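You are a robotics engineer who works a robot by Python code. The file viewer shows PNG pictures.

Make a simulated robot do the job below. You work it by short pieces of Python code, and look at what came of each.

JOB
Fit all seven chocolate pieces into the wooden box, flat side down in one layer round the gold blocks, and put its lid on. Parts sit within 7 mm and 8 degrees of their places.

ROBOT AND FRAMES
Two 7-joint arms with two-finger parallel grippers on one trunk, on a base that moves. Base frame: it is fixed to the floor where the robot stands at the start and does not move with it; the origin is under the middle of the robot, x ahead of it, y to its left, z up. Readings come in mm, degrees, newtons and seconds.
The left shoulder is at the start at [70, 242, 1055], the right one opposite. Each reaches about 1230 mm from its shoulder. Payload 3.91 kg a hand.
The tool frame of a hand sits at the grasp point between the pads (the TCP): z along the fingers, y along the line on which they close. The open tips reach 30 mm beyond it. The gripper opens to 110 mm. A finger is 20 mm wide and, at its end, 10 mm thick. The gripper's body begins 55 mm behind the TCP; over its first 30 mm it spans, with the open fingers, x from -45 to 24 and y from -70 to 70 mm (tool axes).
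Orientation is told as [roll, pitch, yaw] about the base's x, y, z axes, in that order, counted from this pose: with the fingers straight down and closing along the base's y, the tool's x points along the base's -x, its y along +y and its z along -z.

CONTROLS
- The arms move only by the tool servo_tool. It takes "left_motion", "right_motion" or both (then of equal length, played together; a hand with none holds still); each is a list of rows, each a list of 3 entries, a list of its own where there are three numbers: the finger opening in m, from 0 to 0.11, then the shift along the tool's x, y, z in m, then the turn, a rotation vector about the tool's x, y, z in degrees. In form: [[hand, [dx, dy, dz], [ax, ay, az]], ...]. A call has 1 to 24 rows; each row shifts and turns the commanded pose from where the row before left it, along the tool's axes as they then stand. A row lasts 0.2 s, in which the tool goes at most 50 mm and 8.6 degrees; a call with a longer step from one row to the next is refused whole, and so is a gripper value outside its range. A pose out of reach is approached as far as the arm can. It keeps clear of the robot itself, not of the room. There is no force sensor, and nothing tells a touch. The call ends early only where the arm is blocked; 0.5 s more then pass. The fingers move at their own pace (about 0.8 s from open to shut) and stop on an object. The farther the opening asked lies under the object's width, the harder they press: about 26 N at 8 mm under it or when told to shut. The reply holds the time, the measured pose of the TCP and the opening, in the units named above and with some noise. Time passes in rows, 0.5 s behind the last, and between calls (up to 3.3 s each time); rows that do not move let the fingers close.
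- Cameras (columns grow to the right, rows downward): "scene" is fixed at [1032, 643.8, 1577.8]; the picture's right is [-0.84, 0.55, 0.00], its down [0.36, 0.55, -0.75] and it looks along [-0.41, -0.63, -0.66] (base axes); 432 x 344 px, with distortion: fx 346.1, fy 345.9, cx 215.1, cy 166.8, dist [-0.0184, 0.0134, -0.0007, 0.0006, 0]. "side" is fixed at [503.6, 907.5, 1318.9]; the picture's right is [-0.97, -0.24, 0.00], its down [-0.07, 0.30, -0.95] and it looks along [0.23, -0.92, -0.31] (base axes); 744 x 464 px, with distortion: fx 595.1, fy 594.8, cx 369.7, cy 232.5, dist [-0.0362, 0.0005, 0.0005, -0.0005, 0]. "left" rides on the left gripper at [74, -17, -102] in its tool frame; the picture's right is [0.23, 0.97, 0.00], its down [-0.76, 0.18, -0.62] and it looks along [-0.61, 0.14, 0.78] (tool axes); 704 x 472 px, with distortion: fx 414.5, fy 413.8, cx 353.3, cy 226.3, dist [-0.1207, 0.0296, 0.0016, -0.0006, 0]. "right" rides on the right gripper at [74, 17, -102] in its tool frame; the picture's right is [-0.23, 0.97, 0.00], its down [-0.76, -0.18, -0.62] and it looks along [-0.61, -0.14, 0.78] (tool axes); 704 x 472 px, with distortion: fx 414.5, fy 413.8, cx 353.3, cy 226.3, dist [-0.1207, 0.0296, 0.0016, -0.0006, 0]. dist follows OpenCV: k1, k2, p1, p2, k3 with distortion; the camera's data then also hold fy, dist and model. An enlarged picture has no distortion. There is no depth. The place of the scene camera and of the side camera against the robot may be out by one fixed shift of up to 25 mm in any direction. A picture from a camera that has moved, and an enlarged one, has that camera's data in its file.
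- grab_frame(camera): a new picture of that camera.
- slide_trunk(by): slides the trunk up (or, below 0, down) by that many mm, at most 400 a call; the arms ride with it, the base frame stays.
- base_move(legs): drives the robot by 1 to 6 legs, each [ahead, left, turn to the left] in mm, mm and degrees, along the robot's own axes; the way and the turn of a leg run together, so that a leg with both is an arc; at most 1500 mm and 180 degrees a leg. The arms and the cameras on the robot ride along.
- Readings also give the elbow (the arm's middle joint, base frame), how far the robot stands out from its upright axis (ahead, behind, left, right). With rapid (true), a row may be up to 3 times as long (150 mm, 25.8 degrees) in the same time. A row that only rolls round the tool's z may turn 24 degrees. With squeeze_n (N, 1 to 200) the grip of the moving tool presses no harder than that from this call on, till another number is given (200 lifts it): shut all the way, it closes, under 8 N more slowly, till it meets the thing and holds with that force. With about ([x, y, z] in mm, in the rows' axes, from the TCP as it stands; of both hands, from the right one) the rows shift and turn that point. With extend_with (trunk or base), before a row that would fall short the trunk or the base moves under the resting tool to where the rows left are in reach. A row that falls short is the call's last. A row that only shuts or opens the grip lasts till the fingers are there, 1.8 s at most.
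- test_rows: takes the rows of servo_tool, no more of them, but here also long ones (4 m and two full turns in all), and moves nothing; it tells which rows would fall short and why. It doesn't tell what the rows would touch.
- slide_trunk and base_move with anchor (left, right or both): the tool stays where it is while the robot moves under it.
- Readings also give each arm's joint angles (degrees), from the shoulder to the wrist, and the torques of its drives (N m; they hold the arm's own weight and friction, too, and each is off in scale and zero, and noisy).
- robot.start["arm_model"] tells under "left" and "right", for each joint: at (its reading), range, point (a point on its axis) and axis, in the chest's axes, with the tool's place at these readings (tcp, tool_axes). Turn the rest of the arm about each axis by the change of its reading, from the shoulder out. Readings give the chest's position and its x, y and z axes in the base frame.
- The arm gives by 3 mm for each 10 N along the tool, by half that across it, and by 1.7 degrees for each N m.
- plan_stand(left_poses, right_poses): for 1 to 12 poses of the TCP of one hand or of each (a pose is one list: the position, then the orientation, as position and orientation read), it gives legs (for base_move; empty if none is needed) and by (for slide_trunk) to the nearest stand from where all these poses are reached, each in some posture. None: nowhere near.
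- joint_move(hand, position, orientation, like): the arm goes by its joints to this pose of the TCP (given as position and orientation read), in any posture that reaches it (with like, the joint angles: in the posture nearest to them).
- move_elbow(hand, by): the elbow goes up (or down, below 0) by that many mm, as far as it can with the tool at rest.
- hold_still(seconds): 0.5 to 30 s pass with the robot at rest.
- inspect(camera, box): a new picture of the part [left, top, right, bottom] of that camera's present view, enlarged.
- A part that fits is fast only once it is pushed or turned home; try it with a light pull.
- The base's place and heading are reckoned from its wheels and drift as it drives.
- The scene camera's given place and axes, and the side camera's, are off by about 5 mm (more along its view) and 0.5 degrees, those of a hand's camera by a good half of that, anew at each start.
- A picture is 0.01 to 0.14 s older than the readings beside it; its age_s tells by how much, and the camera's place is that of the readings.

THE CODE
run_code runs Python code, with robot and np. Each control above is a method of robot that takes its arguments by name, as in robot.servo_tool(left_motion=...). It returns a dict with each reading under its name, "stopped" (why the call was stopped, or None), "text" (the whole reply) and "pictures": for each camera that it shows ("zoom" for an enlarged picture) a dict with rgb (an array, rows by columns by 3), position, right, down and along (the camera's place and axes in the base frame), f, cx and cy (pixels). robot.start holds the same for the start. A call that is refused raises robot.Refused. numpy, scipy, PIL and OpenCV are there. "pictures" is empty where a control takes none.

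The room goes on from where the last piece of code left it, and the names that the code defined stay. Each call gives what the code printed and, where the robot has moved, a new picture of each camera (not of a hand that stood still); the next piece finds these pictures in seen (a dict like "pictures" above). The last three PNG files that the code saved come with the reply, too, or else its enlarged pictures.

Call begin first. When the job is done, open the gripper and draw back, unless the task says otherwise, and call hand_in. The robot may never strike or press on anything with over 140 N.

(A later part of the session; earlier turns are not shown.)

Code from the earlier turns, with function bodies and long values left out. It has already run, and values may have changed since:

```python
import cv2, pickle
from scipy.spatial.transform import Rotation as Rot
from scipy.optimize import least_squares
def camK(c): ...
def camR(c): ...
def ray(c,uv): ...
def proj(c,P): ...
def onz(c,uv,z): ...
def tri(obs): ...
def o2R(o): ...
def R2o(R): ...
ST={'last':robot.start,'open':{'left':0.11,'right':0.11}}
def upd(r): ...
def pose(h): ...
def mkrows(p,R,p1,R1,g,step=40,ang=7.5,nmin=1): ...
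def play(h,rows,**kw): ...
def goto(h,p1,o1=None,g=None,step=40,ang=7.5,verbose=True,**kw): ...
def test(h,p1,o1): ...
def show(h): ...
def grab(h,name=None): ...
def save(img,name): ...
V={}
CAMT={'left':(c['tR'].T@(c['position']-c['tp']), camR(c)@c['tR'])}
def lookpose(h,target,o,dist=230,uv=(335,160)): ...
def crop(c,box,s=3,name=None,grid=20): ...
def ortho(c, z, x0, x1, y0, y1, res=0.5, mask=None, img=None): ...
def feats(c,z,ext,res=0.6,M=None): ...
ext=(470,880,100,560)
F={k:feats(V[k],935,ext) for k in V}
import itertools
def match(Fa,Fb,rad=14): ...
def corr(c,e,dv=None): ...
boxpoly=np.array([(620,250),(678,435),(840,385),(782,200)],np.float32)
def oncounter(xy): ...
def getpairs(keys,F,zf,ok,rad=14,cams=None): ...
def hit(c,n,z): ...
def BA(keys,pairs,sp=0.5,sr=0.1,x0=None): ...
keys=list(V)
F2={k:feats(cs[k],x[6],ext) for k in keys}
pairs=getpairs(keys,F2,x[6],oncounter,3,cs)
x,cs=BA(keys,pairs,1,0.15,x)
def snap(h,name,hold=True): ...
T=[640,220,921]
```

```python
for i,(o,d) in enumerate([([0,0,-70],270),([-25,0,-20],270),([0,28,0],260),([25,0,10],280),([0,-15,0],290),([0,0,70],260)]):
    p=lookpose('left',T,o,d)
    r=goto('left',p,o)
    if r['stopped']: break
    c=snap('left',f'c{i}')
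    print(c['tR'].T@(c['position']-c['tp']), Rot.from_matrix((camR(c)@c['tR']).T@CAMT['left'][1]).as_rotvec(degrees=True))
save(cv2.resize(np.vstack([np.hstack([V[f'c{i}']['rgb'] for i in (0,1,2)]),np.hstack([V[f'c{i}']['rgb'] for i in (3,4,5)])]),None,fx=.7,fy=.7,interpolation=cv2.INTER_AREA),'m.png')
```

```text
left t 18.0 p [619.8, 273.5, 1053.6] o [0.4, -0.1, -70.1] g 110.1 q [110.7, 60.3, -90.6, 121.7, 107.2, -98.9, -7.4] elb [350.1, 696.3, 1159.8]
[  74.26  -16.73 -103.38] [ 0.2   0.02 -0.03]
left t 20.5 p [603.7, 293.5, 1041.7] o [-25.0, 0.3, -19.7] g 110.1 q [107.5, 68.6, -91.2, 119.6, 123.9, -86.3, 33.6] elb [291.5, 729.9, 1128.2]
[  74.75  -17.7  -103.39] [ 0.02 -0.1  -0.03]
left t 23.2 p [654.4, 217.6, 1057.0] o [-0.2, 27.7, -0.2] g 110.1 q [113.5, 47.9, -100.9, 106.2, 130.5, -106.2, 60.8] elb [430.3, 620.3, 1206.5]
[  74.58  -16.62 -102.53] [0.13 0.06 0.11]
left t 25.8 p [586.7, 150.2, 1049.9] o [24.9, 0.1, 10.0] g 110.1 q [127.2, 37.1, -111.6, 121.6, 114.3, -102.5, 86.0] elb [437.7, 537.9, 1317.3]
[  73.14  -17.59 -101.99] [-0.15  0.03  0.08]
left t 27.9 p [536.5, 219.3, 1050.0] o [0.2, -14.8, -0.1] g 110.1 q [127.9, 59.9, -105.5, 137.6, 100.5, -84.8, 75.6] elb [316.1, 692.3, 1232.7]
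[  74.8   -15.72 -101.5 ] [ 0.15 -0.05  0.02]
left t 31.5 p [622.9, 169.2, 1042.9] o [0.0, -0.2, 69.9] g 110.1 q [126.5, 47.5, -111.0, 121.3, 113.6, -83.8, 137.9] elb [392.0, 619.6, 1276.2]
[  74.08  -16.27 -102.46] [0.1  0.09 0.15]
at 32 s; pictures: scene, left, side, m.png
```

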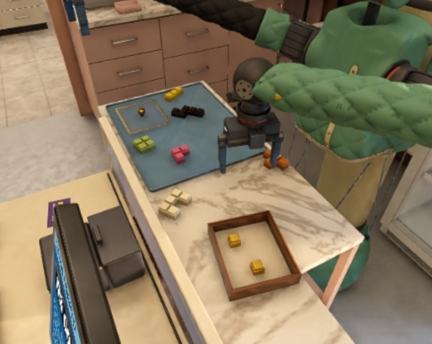

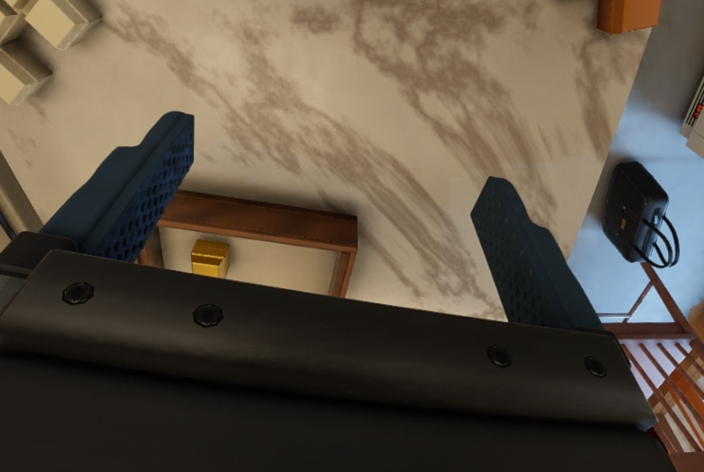

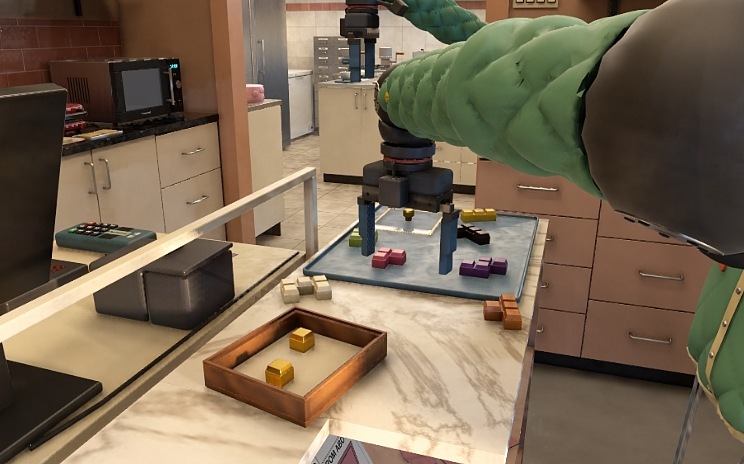

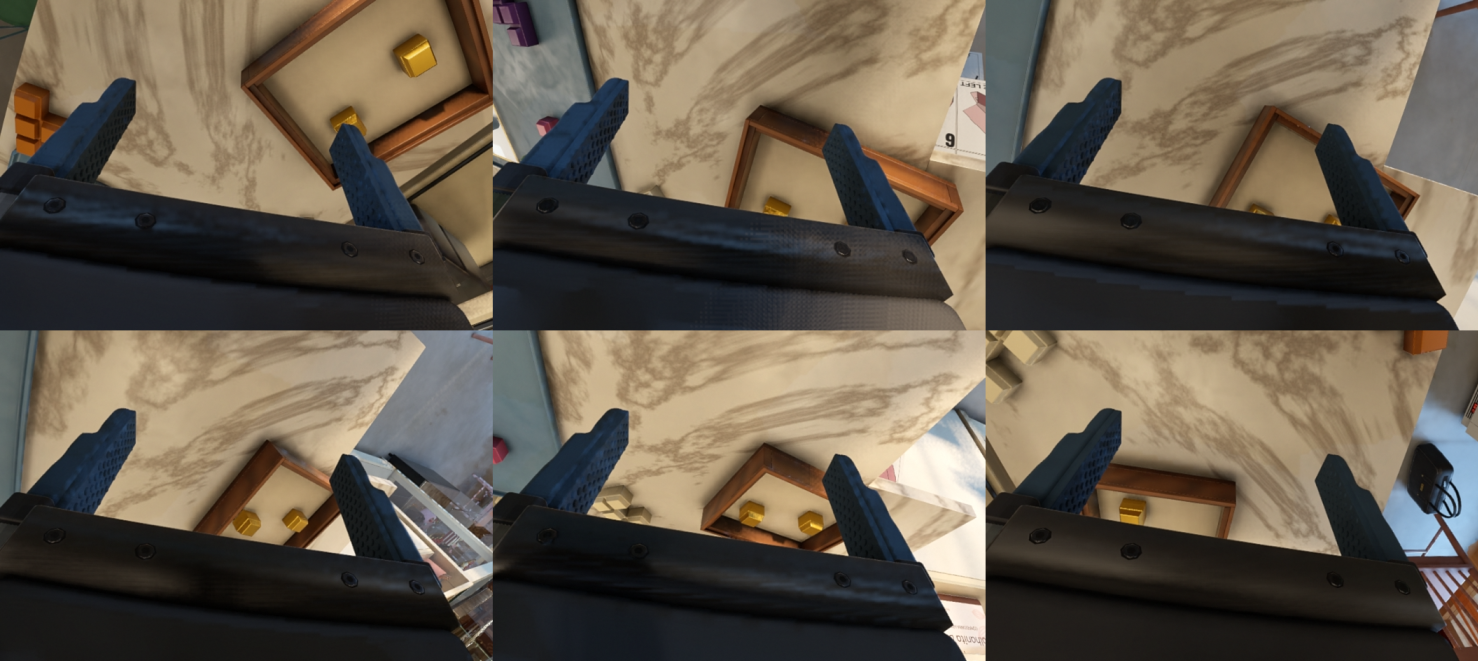

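```python
keys=list(V)
tt=np.mean([V[k]['tR'].T@(V[k]['position']-V[k]['tp']) for k in keys],axis=0)
MM=Rot.from_matrix([camR(V[k])@V[k]['tR'] for k in keys]).mean().as_matrix()
print(tt,MM*100)
CAMT['left']=(tt,MM)
def oncounter(xy):
    x,y=xy
    if cv2.pointPolygonTest(boxpoly,(float(x),float(y)),True)>-12: return False
    if x>825 or x<500: return False
    if x<675 and y>360: return False
    if x>725 and y<160: return False
    if x<570 and y<170: return False
    if y<100: return False
    return True
cs={k:corr(V[k],x[:6]) for k in keys}
ext=(470,880,80,560)
F2={k:feats(cs[k],x[6],ext) for k in keys}
pairs=getpairs(keys,F2,x[6],oncounter,6,cs)
x,cs=BA(keys,pairs,0.7,0.1,np.r_[x[:7],np.zeros(6*len(keys))])
for i,k in enumerate(keys):
    c=V[k]; print(k,x[7+6*i:10+6*i], c['tp']+c['tR']@tt-c['position'])
```

```text
[  74.05  -17.1  -102.7 ] [[ 22.73  97.38   0.02]
 [-76.15  17.79 -62.33]
 [-60.7   14.16  78.2 ]]
e [ 3.39 -0.75 -2.96 -0.07 -0.12 -0.06] z 920.8987241630289 sd [0.39 0.59 0.96 0.03 0.06 0.07 0.85]
[[ 0.3   0.12  0.51 -0.04  0.01 -0.  ]
 [-1.26 -0.96  0.66 -0.02  0.08  0.09]
 [-0.26 -0.73 -0.45 -0.    0.01 -0.01]
 [-0.71 -0.08 -0.49  0.09 -0.04 -0.04]
 [ 0.27 -0.47 -0.49 -0.02  0.06 -0.01]
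 [ 0.17 -1.91 -1.13 -0.    0.1  -0.05]
 [-0.27  0.71 -0.05 -0.01 -0.01  0.01]
 [ 0.91  0.53  0.22  0.02  0.02 -0.06]
 [ 0.45  1.3   0.33 -0.03 -0.06  0.02]
 [ 0.14  1.09  0.43 -0.04 -0.05 -0.04]
 [-0.11 -0.1  -0.02  0.05 -0.08 -0.01]
 [ 0.37  0.51  0.48  0.03 -0.02  0.1 ]]
[('b1', 'b2', 6, 1.23), ('b1', 'b3', 165, 0.16), ('b1', 'b4', 44, 0.23), ('b1', 'b5', 20, 0.16), ('b1', 's0', 171, 0.23), ('b1', 'c0', 99, 0.18), ('b1', 'c1', 107, 0.19), ('b1', 'c2', 94, 0.17), ('b1', 'c3', 99, 0.2), ('b1', 'c4', 89, 0.2), ('b1', 'c5', 175, 0.14), ('b2', 'b5', 42, 0.19), ('b2', 'c0', 7, 0.21), ('b2', 'c1', 40, 0.19), ('b2', 'c2', 66, 0.19), ('b2', 'c3', 55, 0.17), ('b2', 'c4', 69, 0.17), ('b2', 'c5', 56, 0.18), ('b3', 'b4', 26, 0.21), ('b3', 'b5', 12, 0.25), ('b3', 's0', 155, 0.2), ('b3', 'c0', 148, 0.16), ('b3', 'c1', 127, 0.19), ('b3', 'c2', 80, 0.17), ('b3', 'c3', 72, 0.17), ('b3', 'c4', 65, 0.21), ('b3', 'c5', 99, 0.15), ('b4', 'b5', 21, 0.22), ('b4', 's0', 25, 0.37), ('b4', 'c0', 102, 0.26), ('b4', 'c1', 128, 0.18), ('b4', 'c2', 124, 0.22), ('b4', 'c3', 115, 0.25), ('b4', 'c4', 163, 0.17), ('b4', 'c5', 124, 0.19), ('b5', 's0', 11, 0.17), ('b5', 'c0', 14, 0.17), ('b5', 'c1', 44, 0.23), ('b5', 'c2', 78, 0.21), ('b5', 'c3', 93, 0.21), ('b5', 'c4', 91, 0.18), ('b5', 'c5', 63, 0.23), ('s0', 'c0', 105, 0.21), ('s0', 'c1', 96, 0.22), ('s0', 'c2', 65, 0.21), ('s0', 'c3', 68, 0.21), ('s0', 'c4', 92, 0.25), ('s0', 'c5', 105, 0.19), ('c0', 'c1', 332, 0.18), ('c0', 'c2', 189, 0.2), ('c0', 'c3', 162, 0.21), ('c0', 'c4', 255, 0.19), ('c0', 'c5', 176, 0.19), ('c1', 'c2', 294, 0.16), ('c1', 'c3', 228, 0.19), ('c1', 'c4', 369, 0.18), ('c1', 'c5', 223, 0.19), ('c2', 'c3', 367, 0.18), ('c2', 'c4', 402, 0.18), ('c2', 'c5', 286, 0.19), ('c3', 'c4', 406, 0.18), ('c3', 'c5', 301, 0.21), ('c4', 'c5', 325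, 0.18)]
b1 [0.3  0.12 0.51] [0.58 1.   1.09]
b2 [-1.26 -0.96  0.66] [-2.4  -1.06  0.35]
b3 [-0.26 -0.73 -0.45] [ 0.26 -1.23 -0.11]
b4 [-0.71 -0.08 -0.49] [ 0.75  1.06 -1.28]
b5 [ 0.27 -0.47 -0.49] [ 1.66 -0.64 -0.69]
s0 [ 0.17 -1.91 -1.13] [ 0.56 -1.81 -0.41]
c0 [-0.27  0.71 -0.05] [-0.27 -0.32 -0.69]
c1 [0.91 0.53 0.22] [ 0.74  0.   -0.89]
c2 [0.45 1.3  0.33] [ 0.54 -0.48 -0.1 ]
c3 [0.14 1.09 0.43] [-0.93 -0.01  0.85]
c4 [-0.11 -0.1  -0.02] [ 0.42 -1.39  1.34]
c5 [0.37 0.51 0.48] [ 0.79 -0.25  0.24]
at 32 s; pictures: none, as the robot has not moved
```

```python
E={'left':x[:6].copy()}; ZC=x[6]; C=dict(cs)
A_=tri([(C['b1'],(243,17)),(C['b3'],(213,8)),(C['b5'],(207,236))]);print(A_)
B_=tri([(C['b1'],(461,150)),(C['b3'],(496,94)),(C['b2'],(458,237))]);print(B_)
C_=tri([(C['b1'],(357,293)),(C['b3'],(411,262)),(C['b2'],(281,271)),(C['b4'],(480,191)),(C['b5'],(482,71))]);print(C_)
D_=tri([(C['b1'],(169,206)),(C['b3'],(193,215)),(C['b2'],(177,69)),(C['b4'],(282,274)),(C['b5'],(388,272))]);print(D_)
A_,B_,C_,D_=[q[0] for q in (A_,B_,C_,D_)]
print(np.linalg.norm(B_-A_),np.linalg.norm(C_-D_),np.linalg.norm(D_-A_),np.linalg.norm(C_-B_),(A_+B_+C_+D_)/4,np.degrees(np.arctan2(*(D_-A_+C_-B_)[[1,0]])))
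for zz,nm in [(925,'m1.png')]:
    save(np.vstack([np.hstack([ortho(C[k],zz,620,850,200,440,res=0.4) for k in ks]) for ks in (['b2','b3'],['b4','b5'])]),nm)
```

```text
(array([627.55, 263.93, 955.65]), [1.9, 2.1, 3.0])
(array([678.58, 421.09, 954.92]), [0.4, 1.3, 1.3])
(array([811.61, 377.31, 956.83]), [0.5, 0.9, 2.5, 3.0, 3.4])
(array([762.93, 221.16, 955.12]), [6.2, 2.4, 3.1, 0.9, 0.9])
165.2431225428036 163.57872910526635 141.97424893681463 140.0577841645069 [720.17 320.87 955.63] -17.87301445325984
at 32 s; pictures: m1.png
```

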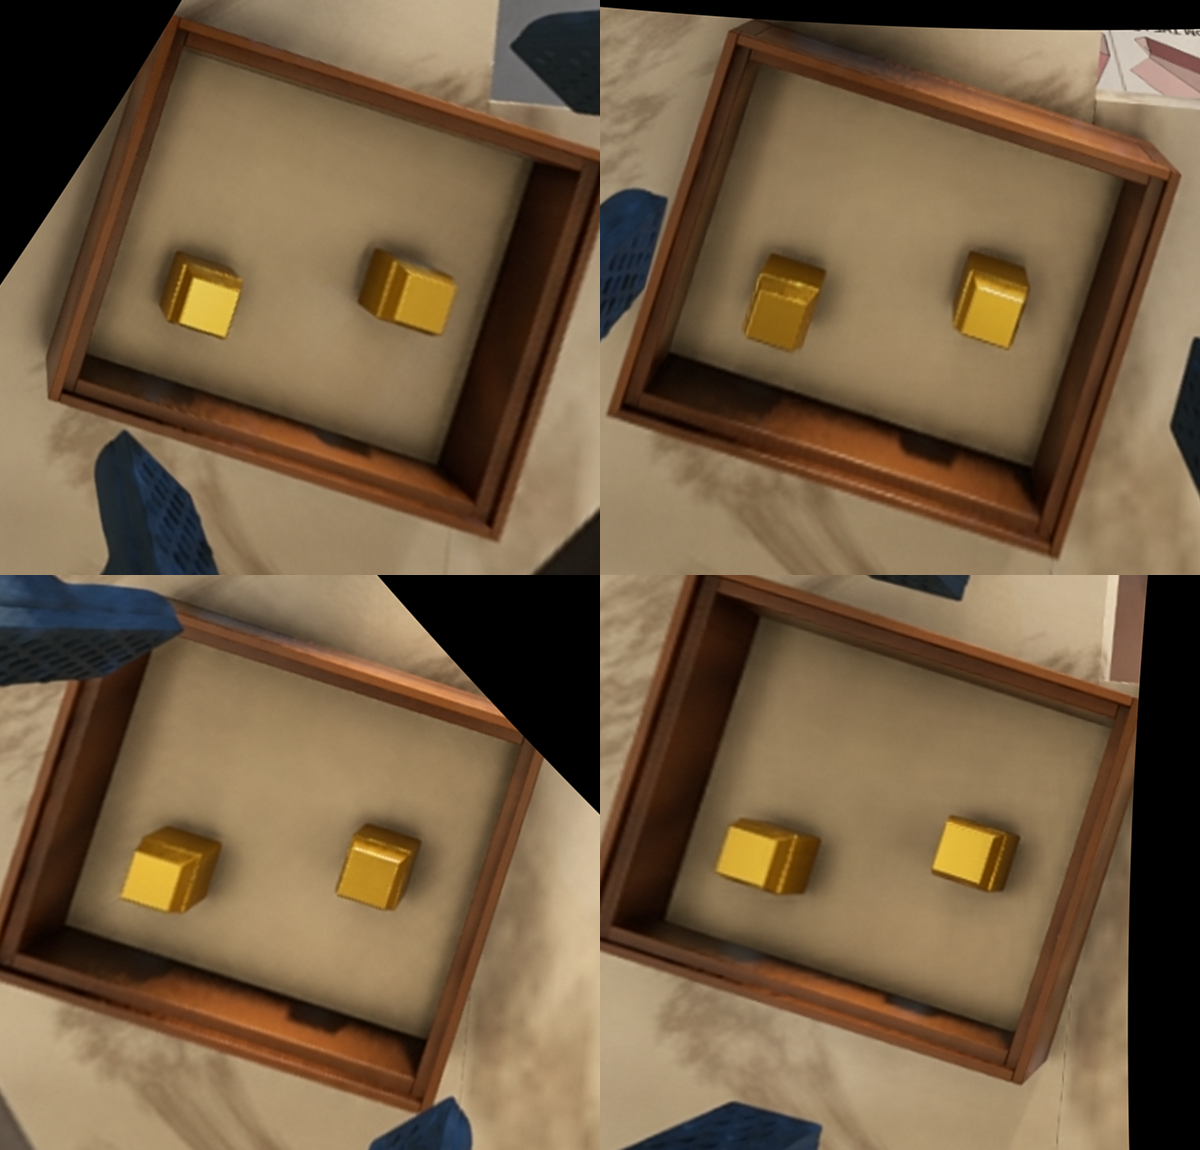

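```python
print(test('right',[600,-560,1250],[0,0,0]))
goto('right',[600,-560,1250],[0,0,0])
def cam(c):
    return corr(c,E[c['hand']])
def zoom(h,box,name=None):
    r=robot.inspect(camera=h,box=[int(b) for b in box]); z=dict(r['pictures']['zoom']); z['hand']=h; z['tp'],z['tR']=pose(h); z['g']=ST['last'][h+'_opening']
    if name: V[name]=z
    return z
p=lookpose('left',[500,131,935],[0,0,0],230);print(p,test('left',p,[0,0,0]))
goto('left',p+[0,0,0],[0,0,0]); snap('left','or1')
```

```text
every row is in reach
right t 34.9 p [595.9, -563.2, 1251.1] o [0.0, 0.0, 0.0] g 110.1 q [148.8, 72.5, -116.4, 100.7, -67.6, 116.1, -150.6] elb [183.0, -749.7, 1212.0]
[ 461.74  132.2  1032.39] every row is in reach
left t 37.3 p [462.4, 131.6, 1033.1] o [-0.1, 0.0, 0.2] g 110.1 q [123.9, 49.5, -100.5, 139.2, 115.7, -84.0, 86.5] elb [387.2, 629.5, 1260.3]
at 38 s; pictures: scene, right, left, side
```

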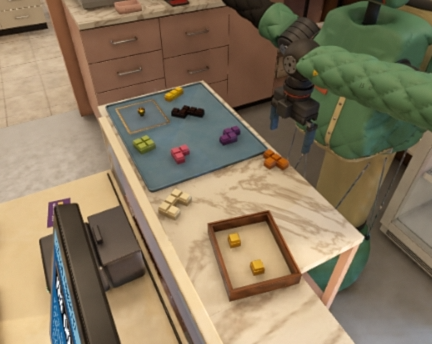

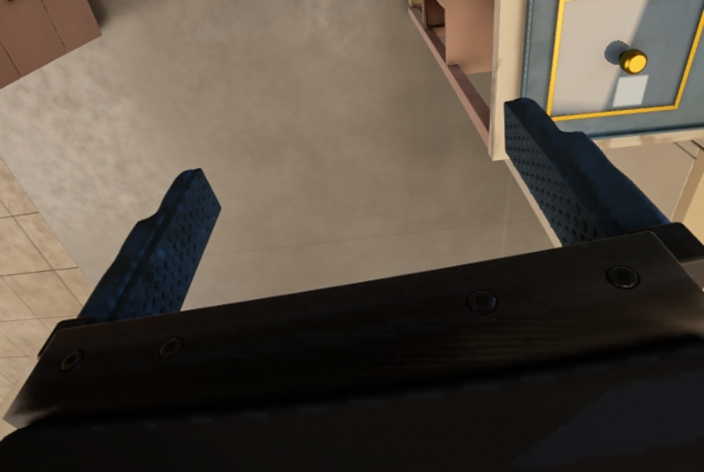

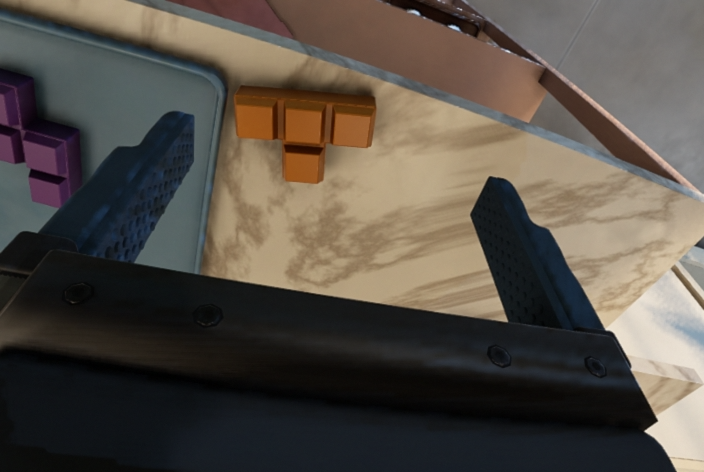

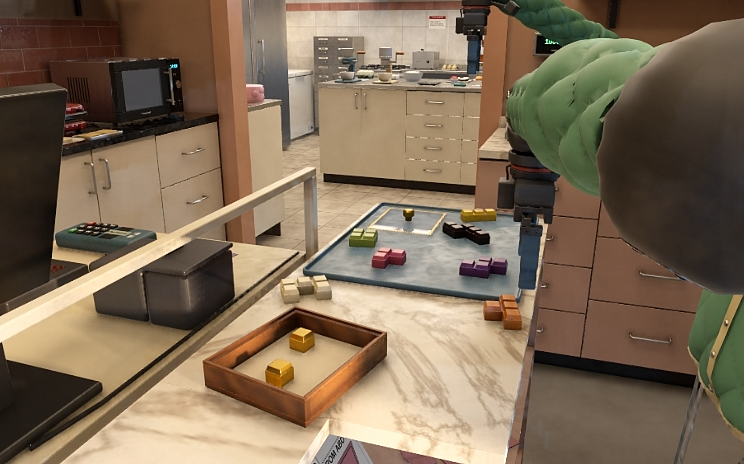

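```python
zoom('left',[215,70,395,195],'or1z')
def zoomat(h,c,P,half=90,name=None):
    u,v=proj(cam(c),P); return zoom(h,[max(0,u-half),max(0,v-half*.67),min(703,u+half),min(471,v+half*.67)],name)
for nm,tg,o,d in [('or2',[495,135,935],[0,0,-70],220),('pu1',[530,-35,940],[0,10,0],300),('da1',[570,-260,940],[0,10,0],330),('li1',[730,-220,940],[0,10,0],340),('pi1',[740,0,940],[0,10,0],330)]:
    p=lookpose('left',tg,o,d,uv=(335,135));print(nm,p,test('left',p,o))
```

```text
or2 [ 491.47  157.47 1029.66] every row is in reach
pu1 [ 502.41  -35.26 1113.86] every row is in reach
da1 [ 534.14 -262.   1142.65] every row is in reach
li1 [ 691.38 -222.58 1152.24] every row is in reach
pi1 [ 704.14   -2.   1142.65] every row is in reach
at 38 s; pictures: scene, side, 079_zoom.png
```

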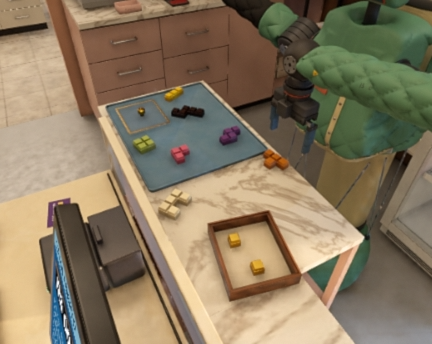

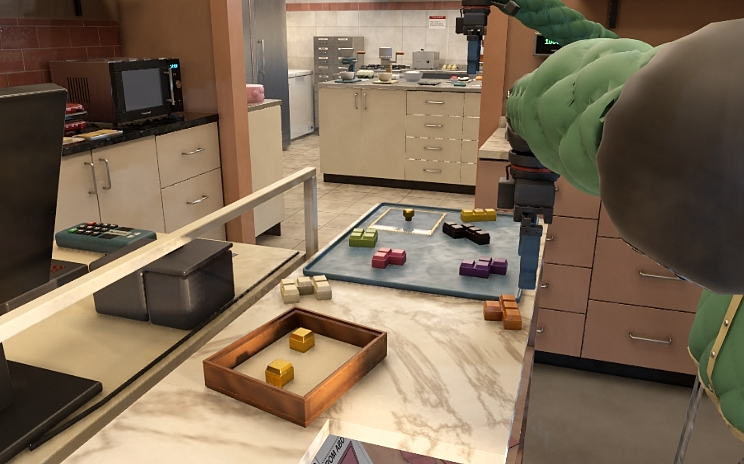

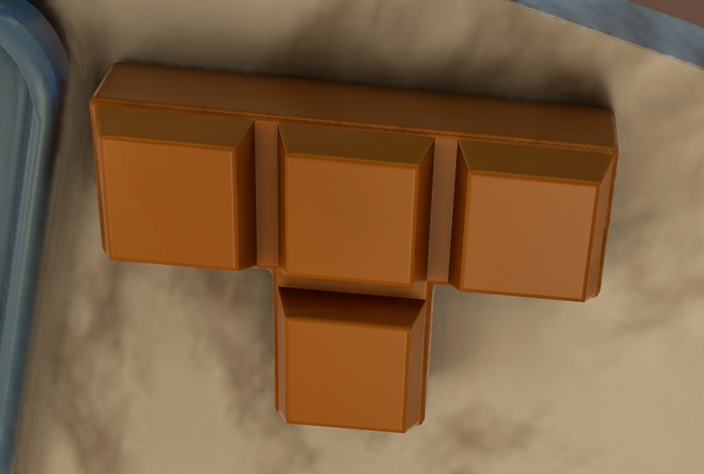

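```python
for nm,tg,o,d in [('or2',[495,135,935],[0,0,-70],220),('pu1',[530,-35,940],[0,10,-10],300),('da1',[570,-260,940],[0,10,-15],330),('li1',[730,-220,940],[0,10,-15],340),('pi1',[740,0,940],[0,10,-15],330)]:
    p=lookpose('left',tg,o,d,uv=(335,135))
    r=goto('left',p,o)
    if r['stopped']: break
    c=snap('left',nm)
    if nm=='or2': zoomat('left',c,tg,110,'or2z')
    if nm=='pu1': zoomat('left',c,tg,80,'pu1z')
    if nm=='li1': zoomat('left',c,[700,-285,935],130,'li1z')
save(np.vstack([np.hstack([V[k]['rgb'] for k in ('pu1','da1')]),np.hstack([V[k]['rgb'] for k in ('li1','pi1')])]),'m.png')
save(np.vstack([np.hstack([cv2.resize(V[k]['rgb'],(704,472)) for k in ('or2','or2z')]),np.hstack([cv2.resize(V[k]['rgb'],(704,472)) for k in ('pu1z','li1z')])]),'m1.png')
```

```text
left t 40.2 p [490.2, 158.5, 1031.3] o [-0.2, 0.0, -70.0] g 110.1 q [115.6, 53.1, -93.7, 136.8, 112.6, -90.1, 13.3] elb [389.1, 653.4, 1202.0]
left t 43.0 p [501.9, -33.3, 1112.8] o [0.0, 10.1, -10.2] g 110.1 q [126.0, 27.9, -97.7, 119.7, 131.9, -85.4, 76.6] elb [474.9, 462.6, 1339.7]
left t 45.2 p [535.6, -252.0, 1144.6] o [0.2, 9.7, -15.0] g 110.1 q [124.8, 4.1, -94.7, 96.2, 133.2, -87.5, 73.5] elb [518.8, 245.1, 1360.0]
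left t 47.3 p [689.9, -208.3, 1153.2] o [-0.1, 10.2, -15.0] g 110.1 q [120.4, 5.7, -98.0, 81.4, 129.0, -95.3, 59.0] elb [541.4, 261.8, 1325.7]
left t 49.5 p [700.9, 6.7, 1142.4] o [-0.2, 10.2, -15.0] g 110.1 q [121.1, 26.4, -100.4, 96.2, 125.6, -97.0, 53.1] elb [500.6, 451.8, 1306.7]
at 50 s; pictures: scene, left, side, m.png, m1.png
```

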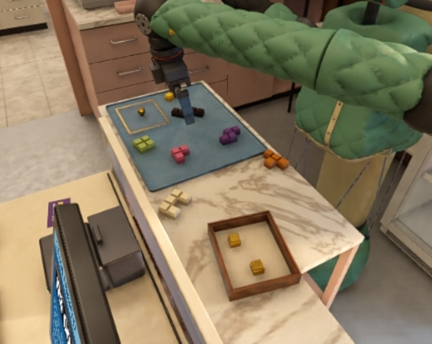

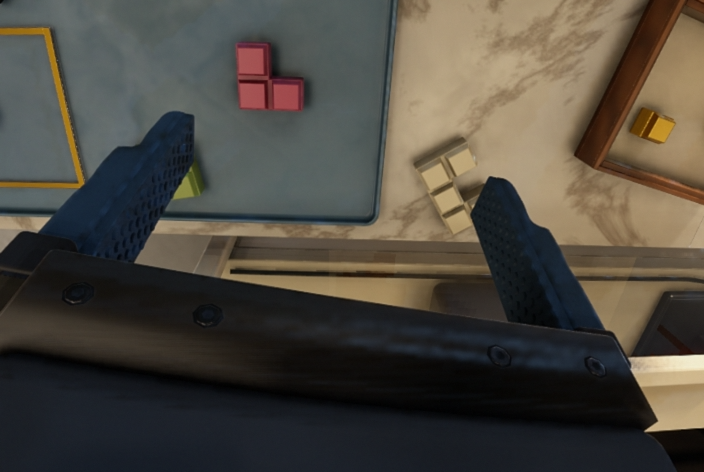

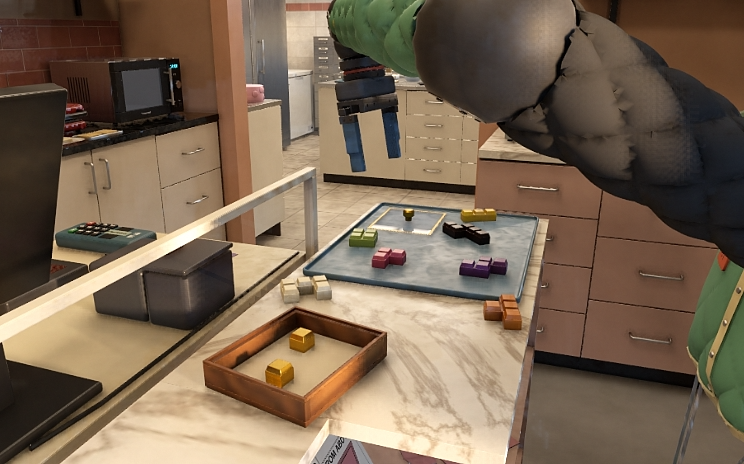

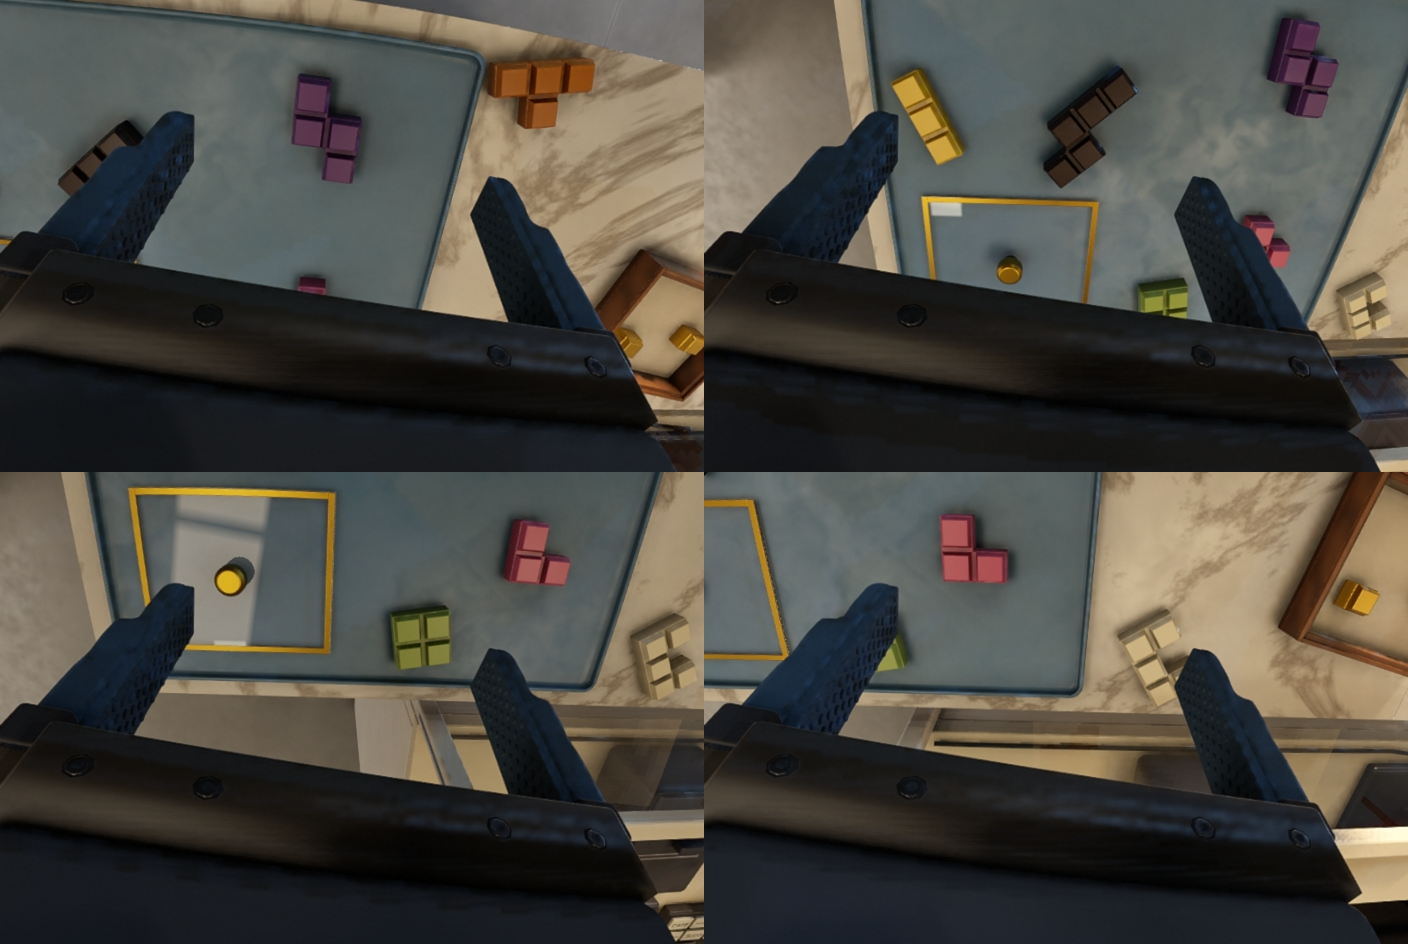

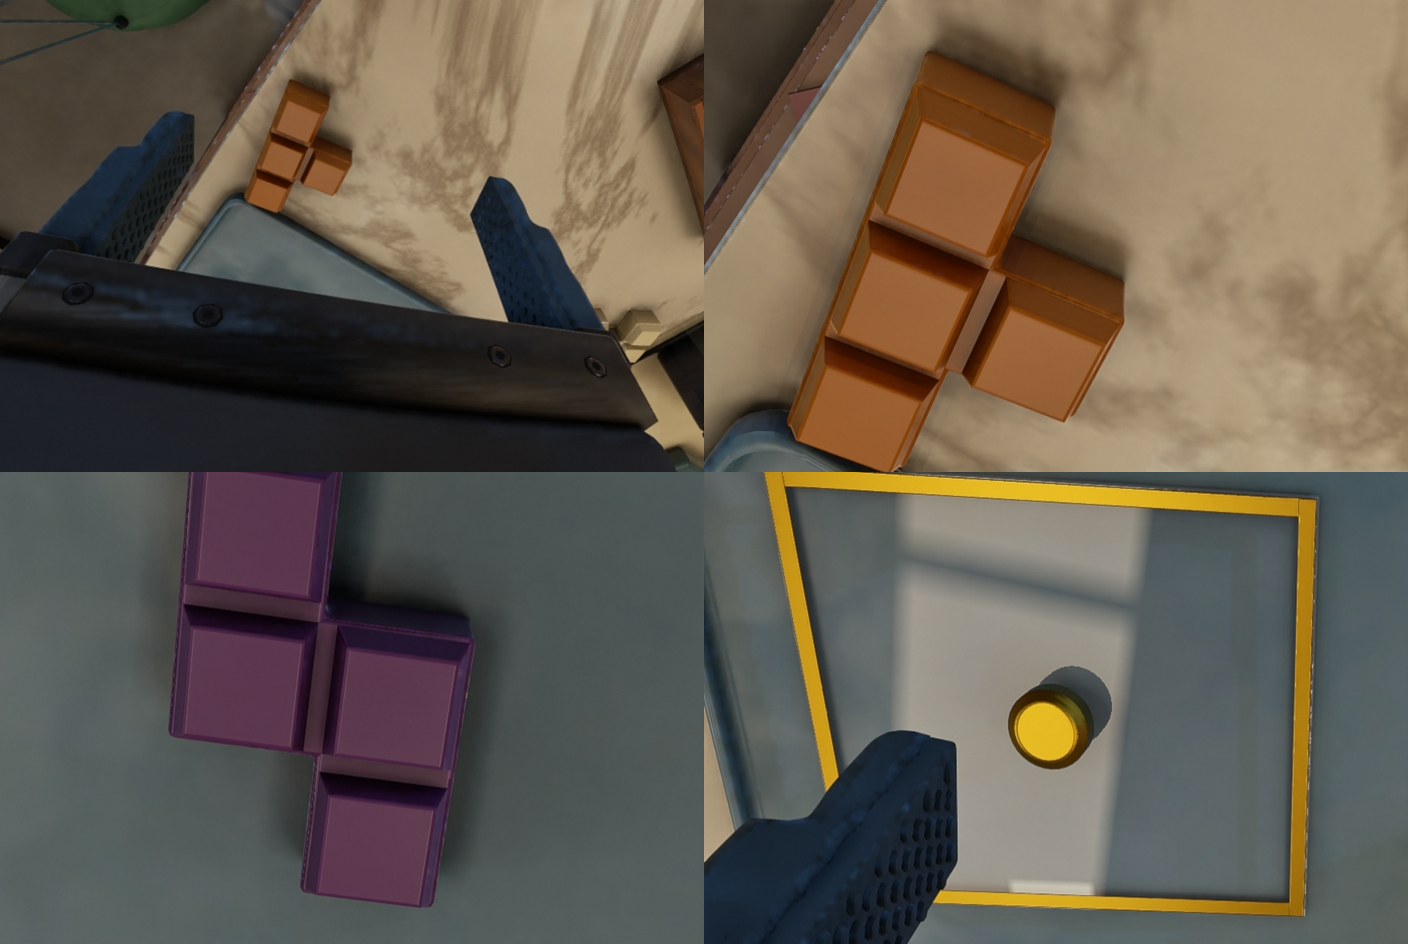

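```python
a,b=cam(V['or1z']),cam(V['or2z']); print(V['or2z']['rgb'].shape)
for n,u,v in [('top',(599,182),(216,116)),('top',(584,301),(322,162)),('top',(461,290),(281,254)),('top',(466,171),(182,210)),('mid',(287,154),(133,313)),('mid',(285,274),(231,359)),('mid',(418,166),(172,256)),('sh',(617,150),(213,84)),('bot',(612,110),(225,52)),('stem',(405,432),(403,346)),('stem',(287,422),(362,420))]:
    print(n,tri([(a,u),(b,v)]))
o=[ortho(cam(V[k]),945,440,880,-420,200,res=0.8) for k in ('pu1','da1','li1','pi1')]
save(np.vstack([np.hstack(o[:2]),np.hstack(o[2:])]),'m.png')
```

```text
(474, 704, 3)
top (array([463.98, 146.09, 945.21]), [0.7, 0.7])
top (array([481.15, 148.65, 945.65]), [2.1, 2.0])
top (array([483.57, 131.45, 945.51]), [2.5, 2.2])
top (array([466.94, 128.64, 943.81]), [3.1, 2.7])
mid (array([469.61, 105.5 , 942.42]), [12.8, 10.3])
mid (array([487.28, 107.38, 943.17]), [8.7, 7.1])
mid (array([468.25, 121.74, 944.91]), [4.5, 3.8])
sh (array([461.52, 148.03, 939.42]), [0.8, 0.7])
bot (array([461.58, 147.94, 924.64]), [0.8, 0.7])
stem (array([509.11, 127.94, 945.26]), [0.1, 0.1])
stem (array([511.69, 110.53, 944.55]), [1.7, 1.4])
at 50 s; pictures: m.png
```

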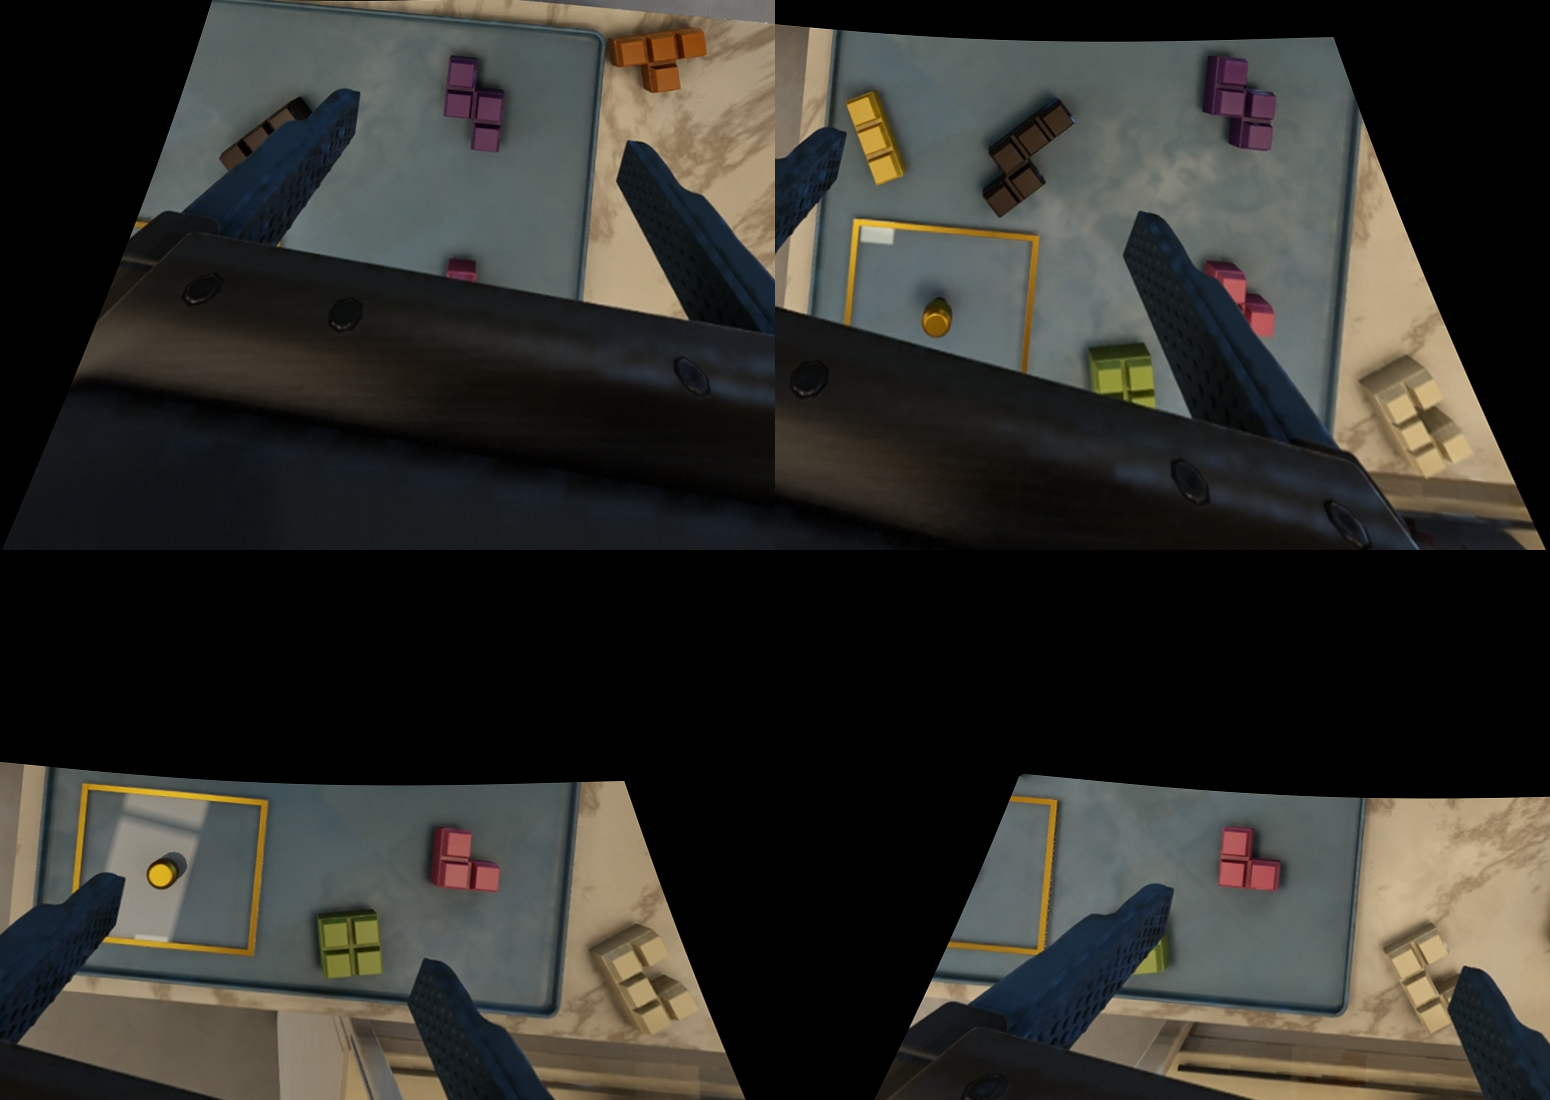

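```python
from scipy import ndimage as ndi
def Rz(a): a=np.radians(a); return np.array([[np.cos(a),-np.sin(a),0],[np.sin(a),np.cos(a),0],[0,0,1]])
def boxsolid(lo,hi): return np.array([[1,0,0,hi[0]],[-1,0,0,-lo[0]],[0,1,0,hi[1]],[0,-1,0,-lo[1]],[0,0,1,hi[2]],[0,0,-1,-lo[2]]],float)
def frustum(cx,cy,b,t,z0,z1):
    k=(b-t)/(z1-z0);n=np.hypot(1,k);H=[]
    for sx,sy in((1,0),(-1,0),(0,1),(0,-1)):
        H.append([sx/n,sy/n,k/n,(b+k*z0+sx*cx+sy*cy)/n])
    H+=[[0,0,1,z1],[0,0,-1,-z0]]
    return np.array(H,float)
def xsolid(H,R,p):
    n=H[:,:3]@R.T; return np.c_[n,H[:,3]+n@p]
def occluded(P,cp,solids,eps=0.35):
    d=cp-P;occ=np.zeros(len(P),bool)
    for H in solids:
        num=(H[:,3]-eps)[None]-P@H[:,:3].T;den=d@H[:,:3].T
        with np.errstate(all='ignore'): t=num/den
        lo=np.where(den<0,t,-1e9).max(1);hi=np.where(den>0,t,1e9).min(1)
        occ|=(np.maximum(lo,0)<np.minimum(hi,1))
    return occ
G=dict(P=24.,w=10.7,h1=15.,h2=21.,b=10.3,t=8.6)
def piecemodel(cells,g=None,top_only=False):
    g=g or G;P,w,h1,h2,b,t=[g[k] for k in('P','w','h1','h2','b','t')]
    cs=set(map(tuple,cells));Ed=[];So=[]
    for i,j in cells:
        c=np.array([i*P,j*P,0.])
        So.append(boxsolid(c+[-w,-w,0],c+[w,w,h1]));So.append(frustum(c[0],c[1],b,t,h1-.5,h2))
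        for dx,dy in((1,0),(0,1),(-1,0),(0,-1)):
            n=np.array([dx,dy,0.]);s=np.array([-dy,dx,0.]);Z=np.array([0,0,1.])
            Ed.append((c+n*t-s*t*.85+Z*h2,c+n*t+s*t*.85+Z*h2,'top'))
            if (i+dx,j+dy) in cs:
                Ed.append((c+n*b-s*b*.8+Z*h1,c+n*b+s*b*.8+Z*h1,'groove'))
                if dx+dy>0:
                    q=np.array([c+n*w-s*w,c+n*(P-w)+s*w+Z*h1]);So.append(boxsolid(q.min(0),q.max(0)))
            else:
                Ed.append((c+n*w-s*w*.85+Z*h1,c+n*w+s*w*.85+Z*h1,'sh'))
                Ed.append((c+n*w-s*w*.85,c+n*w+s*w*.85,'bot'))
    return Ed,So
def sample(Ed,n=5):
    A=np.array([e[0] for e in Ed]);B=np.array([e[1] for e in Ed])
    ns=[e[3] if len(e)>3 else n for e in Ed]
    idx=np.repeat(np.arange(len(Ed)),ns);f=np.concatenate([(np.arange(k)+.5)/k for k in ns])
    T=(B-A)[idx];Pn=A[idx]+T*f[:,None]
    return Pn,T/np.linalg.norm(T,axis=1)[:,None],np.array([Ed[i][2] for i in idx])
def prep(c):
    if '_im' not in c:
        im=np.sqrt(c['rgb'].astype(np.float32)+8)*14
        c['_im']=cv2.GaussianBlur(im,(0,0),0.9)
    return c['_im']
def basemask(c,uv):
    # is the pixel clear of the gripper's body (by the unzoomed left camera's picture)
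    v=ray(c,uv)@camR(c).T; n=v[:,:2]/v[:,2:]
    return n[:,1]<0.047+0.138*(n[:,0]+0.755)-0.012
def fingers(c,pad=1.0):
    g=c['g']/2;So=[]
    for s in(1,-1):
        for lo,hi in(((-10-pad,g-pad*.3,-10),(10+pad,g+10+pad,30+pad)),((-11-pad,g-pad*.3,-60),(11+pad,g+17+pad,8))):
            q=np.array([lo,hi],float);q[:,1]*=s
            So.append(boxsolid(q.min(0),q.max(0)))
    R,p=toolof(c)
    return [xsolid(H,R,p) for H in So]
def truecamT(h='left'):
    t,M=CAMT[h];e=E[h]
    return t+M.T@e[:3],Rot.from_rotvec(np.radians(e[3:6])).as_matrix()@M
def toolof(c):
    t,M=truecamT(c['hand']);R=camR(c).T@M
    return R,c['position']-R@t
def search(c,Pw,Tw,solids,rng_mm,thr=1.0,usefing=True):
    im=prep(c);h,w=im.shape[:2]
    uv=proj(c,Pw);tv=proj(c,Pw+Tw*.5)-uv;tl=np.linalg.norm(tv,axis=1);tv/=tl[:,None];nv=np.c_[-tv[:,1],tv[:,0]]
    dist=np.linalg.norm(Pw-c['position'],axis=1);sc=c['f']/np.median((Pw-c['position'])@camR(c)[2])
    k=max(1.5,rng_mm*sc)
    ok=(uv[:,0]>k+3)&(uv[:,0]<w-k-4)&(uv[:,1]>k+3)&(uv[:,1]<h-k-4)&((Pw-c['position'])@camR(c)[2]>20)
    if 'hand' in c:
        ok&=basemask(c,uv)
        if usefing: solids=list(solids)+fingers(c)
    ok&=~occluded(Pw,c['position'],solids)
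    I=np.where(ok)[0]
    if len(I)==0: return I,np.zeros((0,2)),np.zeros((0,2)),np.zeros(0),sc
    s=np.arange(-np.ceil(k)-1,np.ceil(k)+1.01,.5);a=np.linspace(-1,1,5)*max(1.5,1.2*sc)
    Q=uv[I][:,None,None]+s[None,:,None,None]*nv[I][:,None,None]+a[None,None,:,None]*tv[I][:,None,None]
    pr=cv2.remap(im,Q[...,0].reshape(len(I),-1).astype(np.float32),Q[...,1].reshape(len(I),-1).astype(np.float32),cv2.INTER_LINEAR).reshape(len(I),len(s),len(a),3).mean(2)
    gr=np.linalg.norm(pr[:,2:]-pr[:,:-2],axis=2);ss=s[1:-1]
    pk=np.zeros_like(gr,bool);pk[:,1:-1]=(gr[:,1:-1]>=gr[:,:-2])&(gr[:,1:-1]>gr[:,2:])
    sco=np.where(pk,np.sqrt(gr)*np.exp(-.5*(ss/(k*.7))**2),0);j=sco.argmax(1);ii=np.arange(len(I))
    good=(sco[ii,j]>0)&(gr[ii,j]>thr);j=np.clip(j,1,len(ss)-2)
    y0,y1,y2=gr[ii,j-1],gr[ii,j],gr[ii,j+1]
    off=ss[j]+.5*np.clip(.5*(y0-y2)/np.minimum(y0-2*y1+y2,-1e-6),-1,1)
    return I[good],(uv[I]+nv[I]*off[:,None])[good],nv[I][good],y1[good],sc
def fit(model,x0,cams,rngs=(3,2,1.2,.8,.6),prior=None,vp=None,verbose=True,thr=1.0):
    # model(x,k)-> points, tangents, tags, solids (world). vp=(sp,sr): free view perturbations
    n=len(x0);x=np.r_[x0,np.zeros(6*len(cams) if vp else 0)].astype(float)
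    def cs(x): return [corr(c,np.zeros(6),x[n+6*i:n+6*i+6]) for i,c in enumerate(cams)] if vp else cams
    for c in cams: prep(c)
    for rg in rngs:
        Pw,Tw,tag,So=model(x[:n]);M=[search(c,Pw,Tw,So,rg,thr) for c in cs(x)]
        def res(x,raw=False):
            Pw=model(x[:n])[0]
            r=[((proj(c,Pw[I])-q)*nv).sum(1)/sc if len(I) else np.zeros(0) for c,(I,q,nv,g,sc) in zip(cs(x),M)]
            if raw: return r
            s=max(.12,rg*.2);r=np.concatenate(r)/s
            r=np.sign(r)*np.sqrt(np.log1p(r*r))*.5
            if prior is not None: r=np.r_[r,prior(x[:n])]
            if vp: d=x[n:].reshape(-1,6);r=np.r_[r,(d[:,:3]/vp[0]).ravel(),(d[:,3:]/vp[1]).ravel()]
            return r
        x=x+least_squares(lambda d:res(x+d),np.zeros(len(x)),max_nfev=15,diff_step=None).x
    r=res(x,True)
    info=dict(n=[len(q) for q in r],med=[round(float(np.median(np.abs(q))),2) if len(q) else None for q in r],cams=cs(x),dv=x[n:].reshape(-1,6),r=r,M=M,tag=tag)
    if verbose: print('fit',x[:n],'n',info['n'],'med',info['med'], ('\ndv',info['dv']) if vp else '')
    return x[:n],info
def overlay(c,mod,s=1,box=None,col=(0,255,255),base=None):
    Pw,Tw,tag,So=mod
    h,w=c['rgb'].shape[:2];box=box or (0,0,w,h)
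    im=crop(c,box,s).copy() if base is None else base
    if 'hand' in c: So=list(So)+fingers(c)
    ok=~occluded(Pw,c['position'],So)&((Pw-c['position'])@camR(c)[2]>20)
    if ok.any():
        for u in proj(c,Pw[ok]):
            q=(u+.5-box[:2])*s-.5
            if np.all(np.abs(q)<5000): cv2.circle(im,(int(q[0]*16),int(q[1]*16)),18,col,-1,cv2.LINE_AA,4)
    return im
def place(Ed,So,R,p,n=5):
    Pn,T,tag=sample(Ed,n); return Pn@R.T+p,T@R.T,tag,[xsolid(H,R,np.array(p,float)) for H in So]
SH={'orange':[(0,-1),(0,0),(0,1),(1,0)],'purple':[(-1,0),(0,0),(0,1),(1,1)],'pink':[(-1,0),(0,0),(0,1)],'green':[(0,0),(1,0),(0,1),(1,1)],
    'yellow':[(-1,0),(0,0),(1,0)],'dark':[(-2,0),(-1,0),(0,0),(0,1),(1,1)],'cream':[(-1,1),(-1,0),(0,0),(1,0),(1,1)]}
def mo(x):
    g=dict(zip(G,x[4:]));return place(*piecemodel(SH['orange'],g),Rz(x[3]),x[:3])
cams=[cam(V['or1z']),cam(V['or2z'])]
x0=np.r_[477.5,115,924,8.5,list(G.values())]
xo,info=fit(mo,x0,cams,vp=(.7,.1),rngs=(2,1.5,1,.7,.5,.4))
save(np.hstack([overlay(c,mo(xo)) for c in info['cams']]),'m.png')
```

```text
fit [477.39 114.37 924.6    7.86  24.26  11.36  14.93  21.27  10.59   8.6 ] n [160, 164] med [0.07, 0.06] ('\ndv', array([[-0.04,  0.02, -0.1 , -0.03,  0.  ,  0.01],
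       [ 0.04, -0.02,  0.1 , -0.01, -0.03, -0.01]]))
at 50 s; pictures: m.png
```

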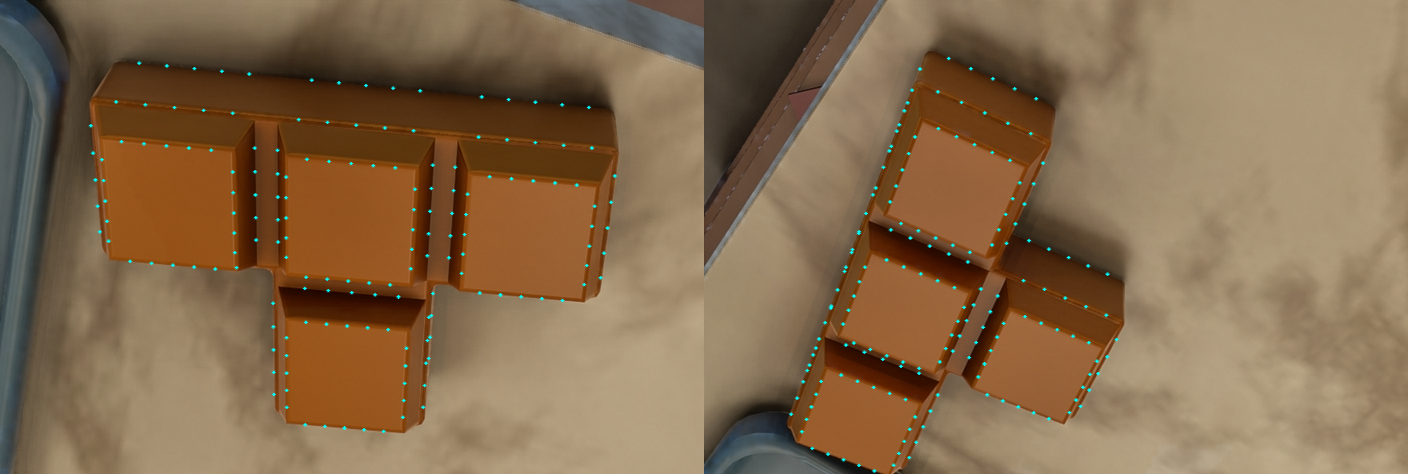

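```python
G=dict(zip(G,xo[4:]))
B=dict(a=61.5,b=73.5,wo=9.,wr=5.,hl=24.,ht=28.,hb=-6.,P=24.2)
GOLD=[(1,-1.5),(0,1.5)]
def rect(a,b,z,tag,n=14,m=3):
    return [(np.array([s*a,-b+m,z]),np.array([s*a,b-m,z]),tag,n) for s in(1,-1)]+[(np.array([-a+m,s*b,z]),np.array([a-m,s*b,z]),tag,n) for s in(1,-1)]
def boxmodel(bb=None,gg=None,gold=True):
    bb=bb or B;a,b,wo,wr,hl,ht,hb,P=[bb[k] for k in B]
    Ed=rect(a,b,0,'floor')+rect(a,b,hl,'ledge')+rect(a+wr,b+wr,ht,'rimin')+rect(a+wo,b+wo,ht,'rimout')+rect(a+wr,b+wr,hl,'ledgeout')
    So=[]
    for s in(1,-1):
        for lo,hi in(((a,-b-wo,hb),(a+wo,b+wo,hl)),((a+wr,-b-wo,hb),(a+wo,b+wo,ht))):
            q=np.array([lo,hi]);q[:,0]*=s;So.append(boxsolid(q.min(0),q.max(0)))
        for lo,hi in(((-a-wo,b,hb),(a+wo,b+wo,hl)),((-a-wo,b+wr,hb),(a+wo,b+wo,ht))):
            q=np.array([lo,hi]);q[:,1]*=s;So.append(boxsolid(q.min(0),q.max(0)))
    if gold:
        g=dict(gg or G);g['P']=P
        e,s=piecemodel(GOLD,g);Ed+=[(u,v,'g'+t) for u,v,t in e];So+=s
    return Ed,So
for n,o in [('floorC',[('b2',(441,465)),('b3',(432,467)),('b4',(425,463))]),('floorD',[('b2',(87,355)),('b3',(67,355)),('b4',(67,350)),('b5',(65,345))]),('g1top',[('b2',(209,308)),('b3',(175,326)),('b4',(153,312)),('b5',(149,282))]),('g2top',[('b2',(425,305)),('b3',(392,320)),('b4',(369,306)),('b5',(361,275))])]:
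    print(n,tri([(C[k],proj(C[k],[620+v*.4,200+u*.4,925])) for k,(u,v) in o]))
```

```text
floorC (array([800.96, 371.75, 932.37]), [0.5, 0.2, 0.4])
floorD (array([756.96, 232.73, 933.69]), [2.7, 3.1, 1.1, 0.9])
g1top (array([734.33, 277.16, 950.12]), [1.4, 1.3, 1.3, 1.2])
g2top (array([732.08, 355.09, 951.11]), [0.8, 0.5, 1.5, 1.6])
at 50 s; pictures: none, as the robot has not moved
```

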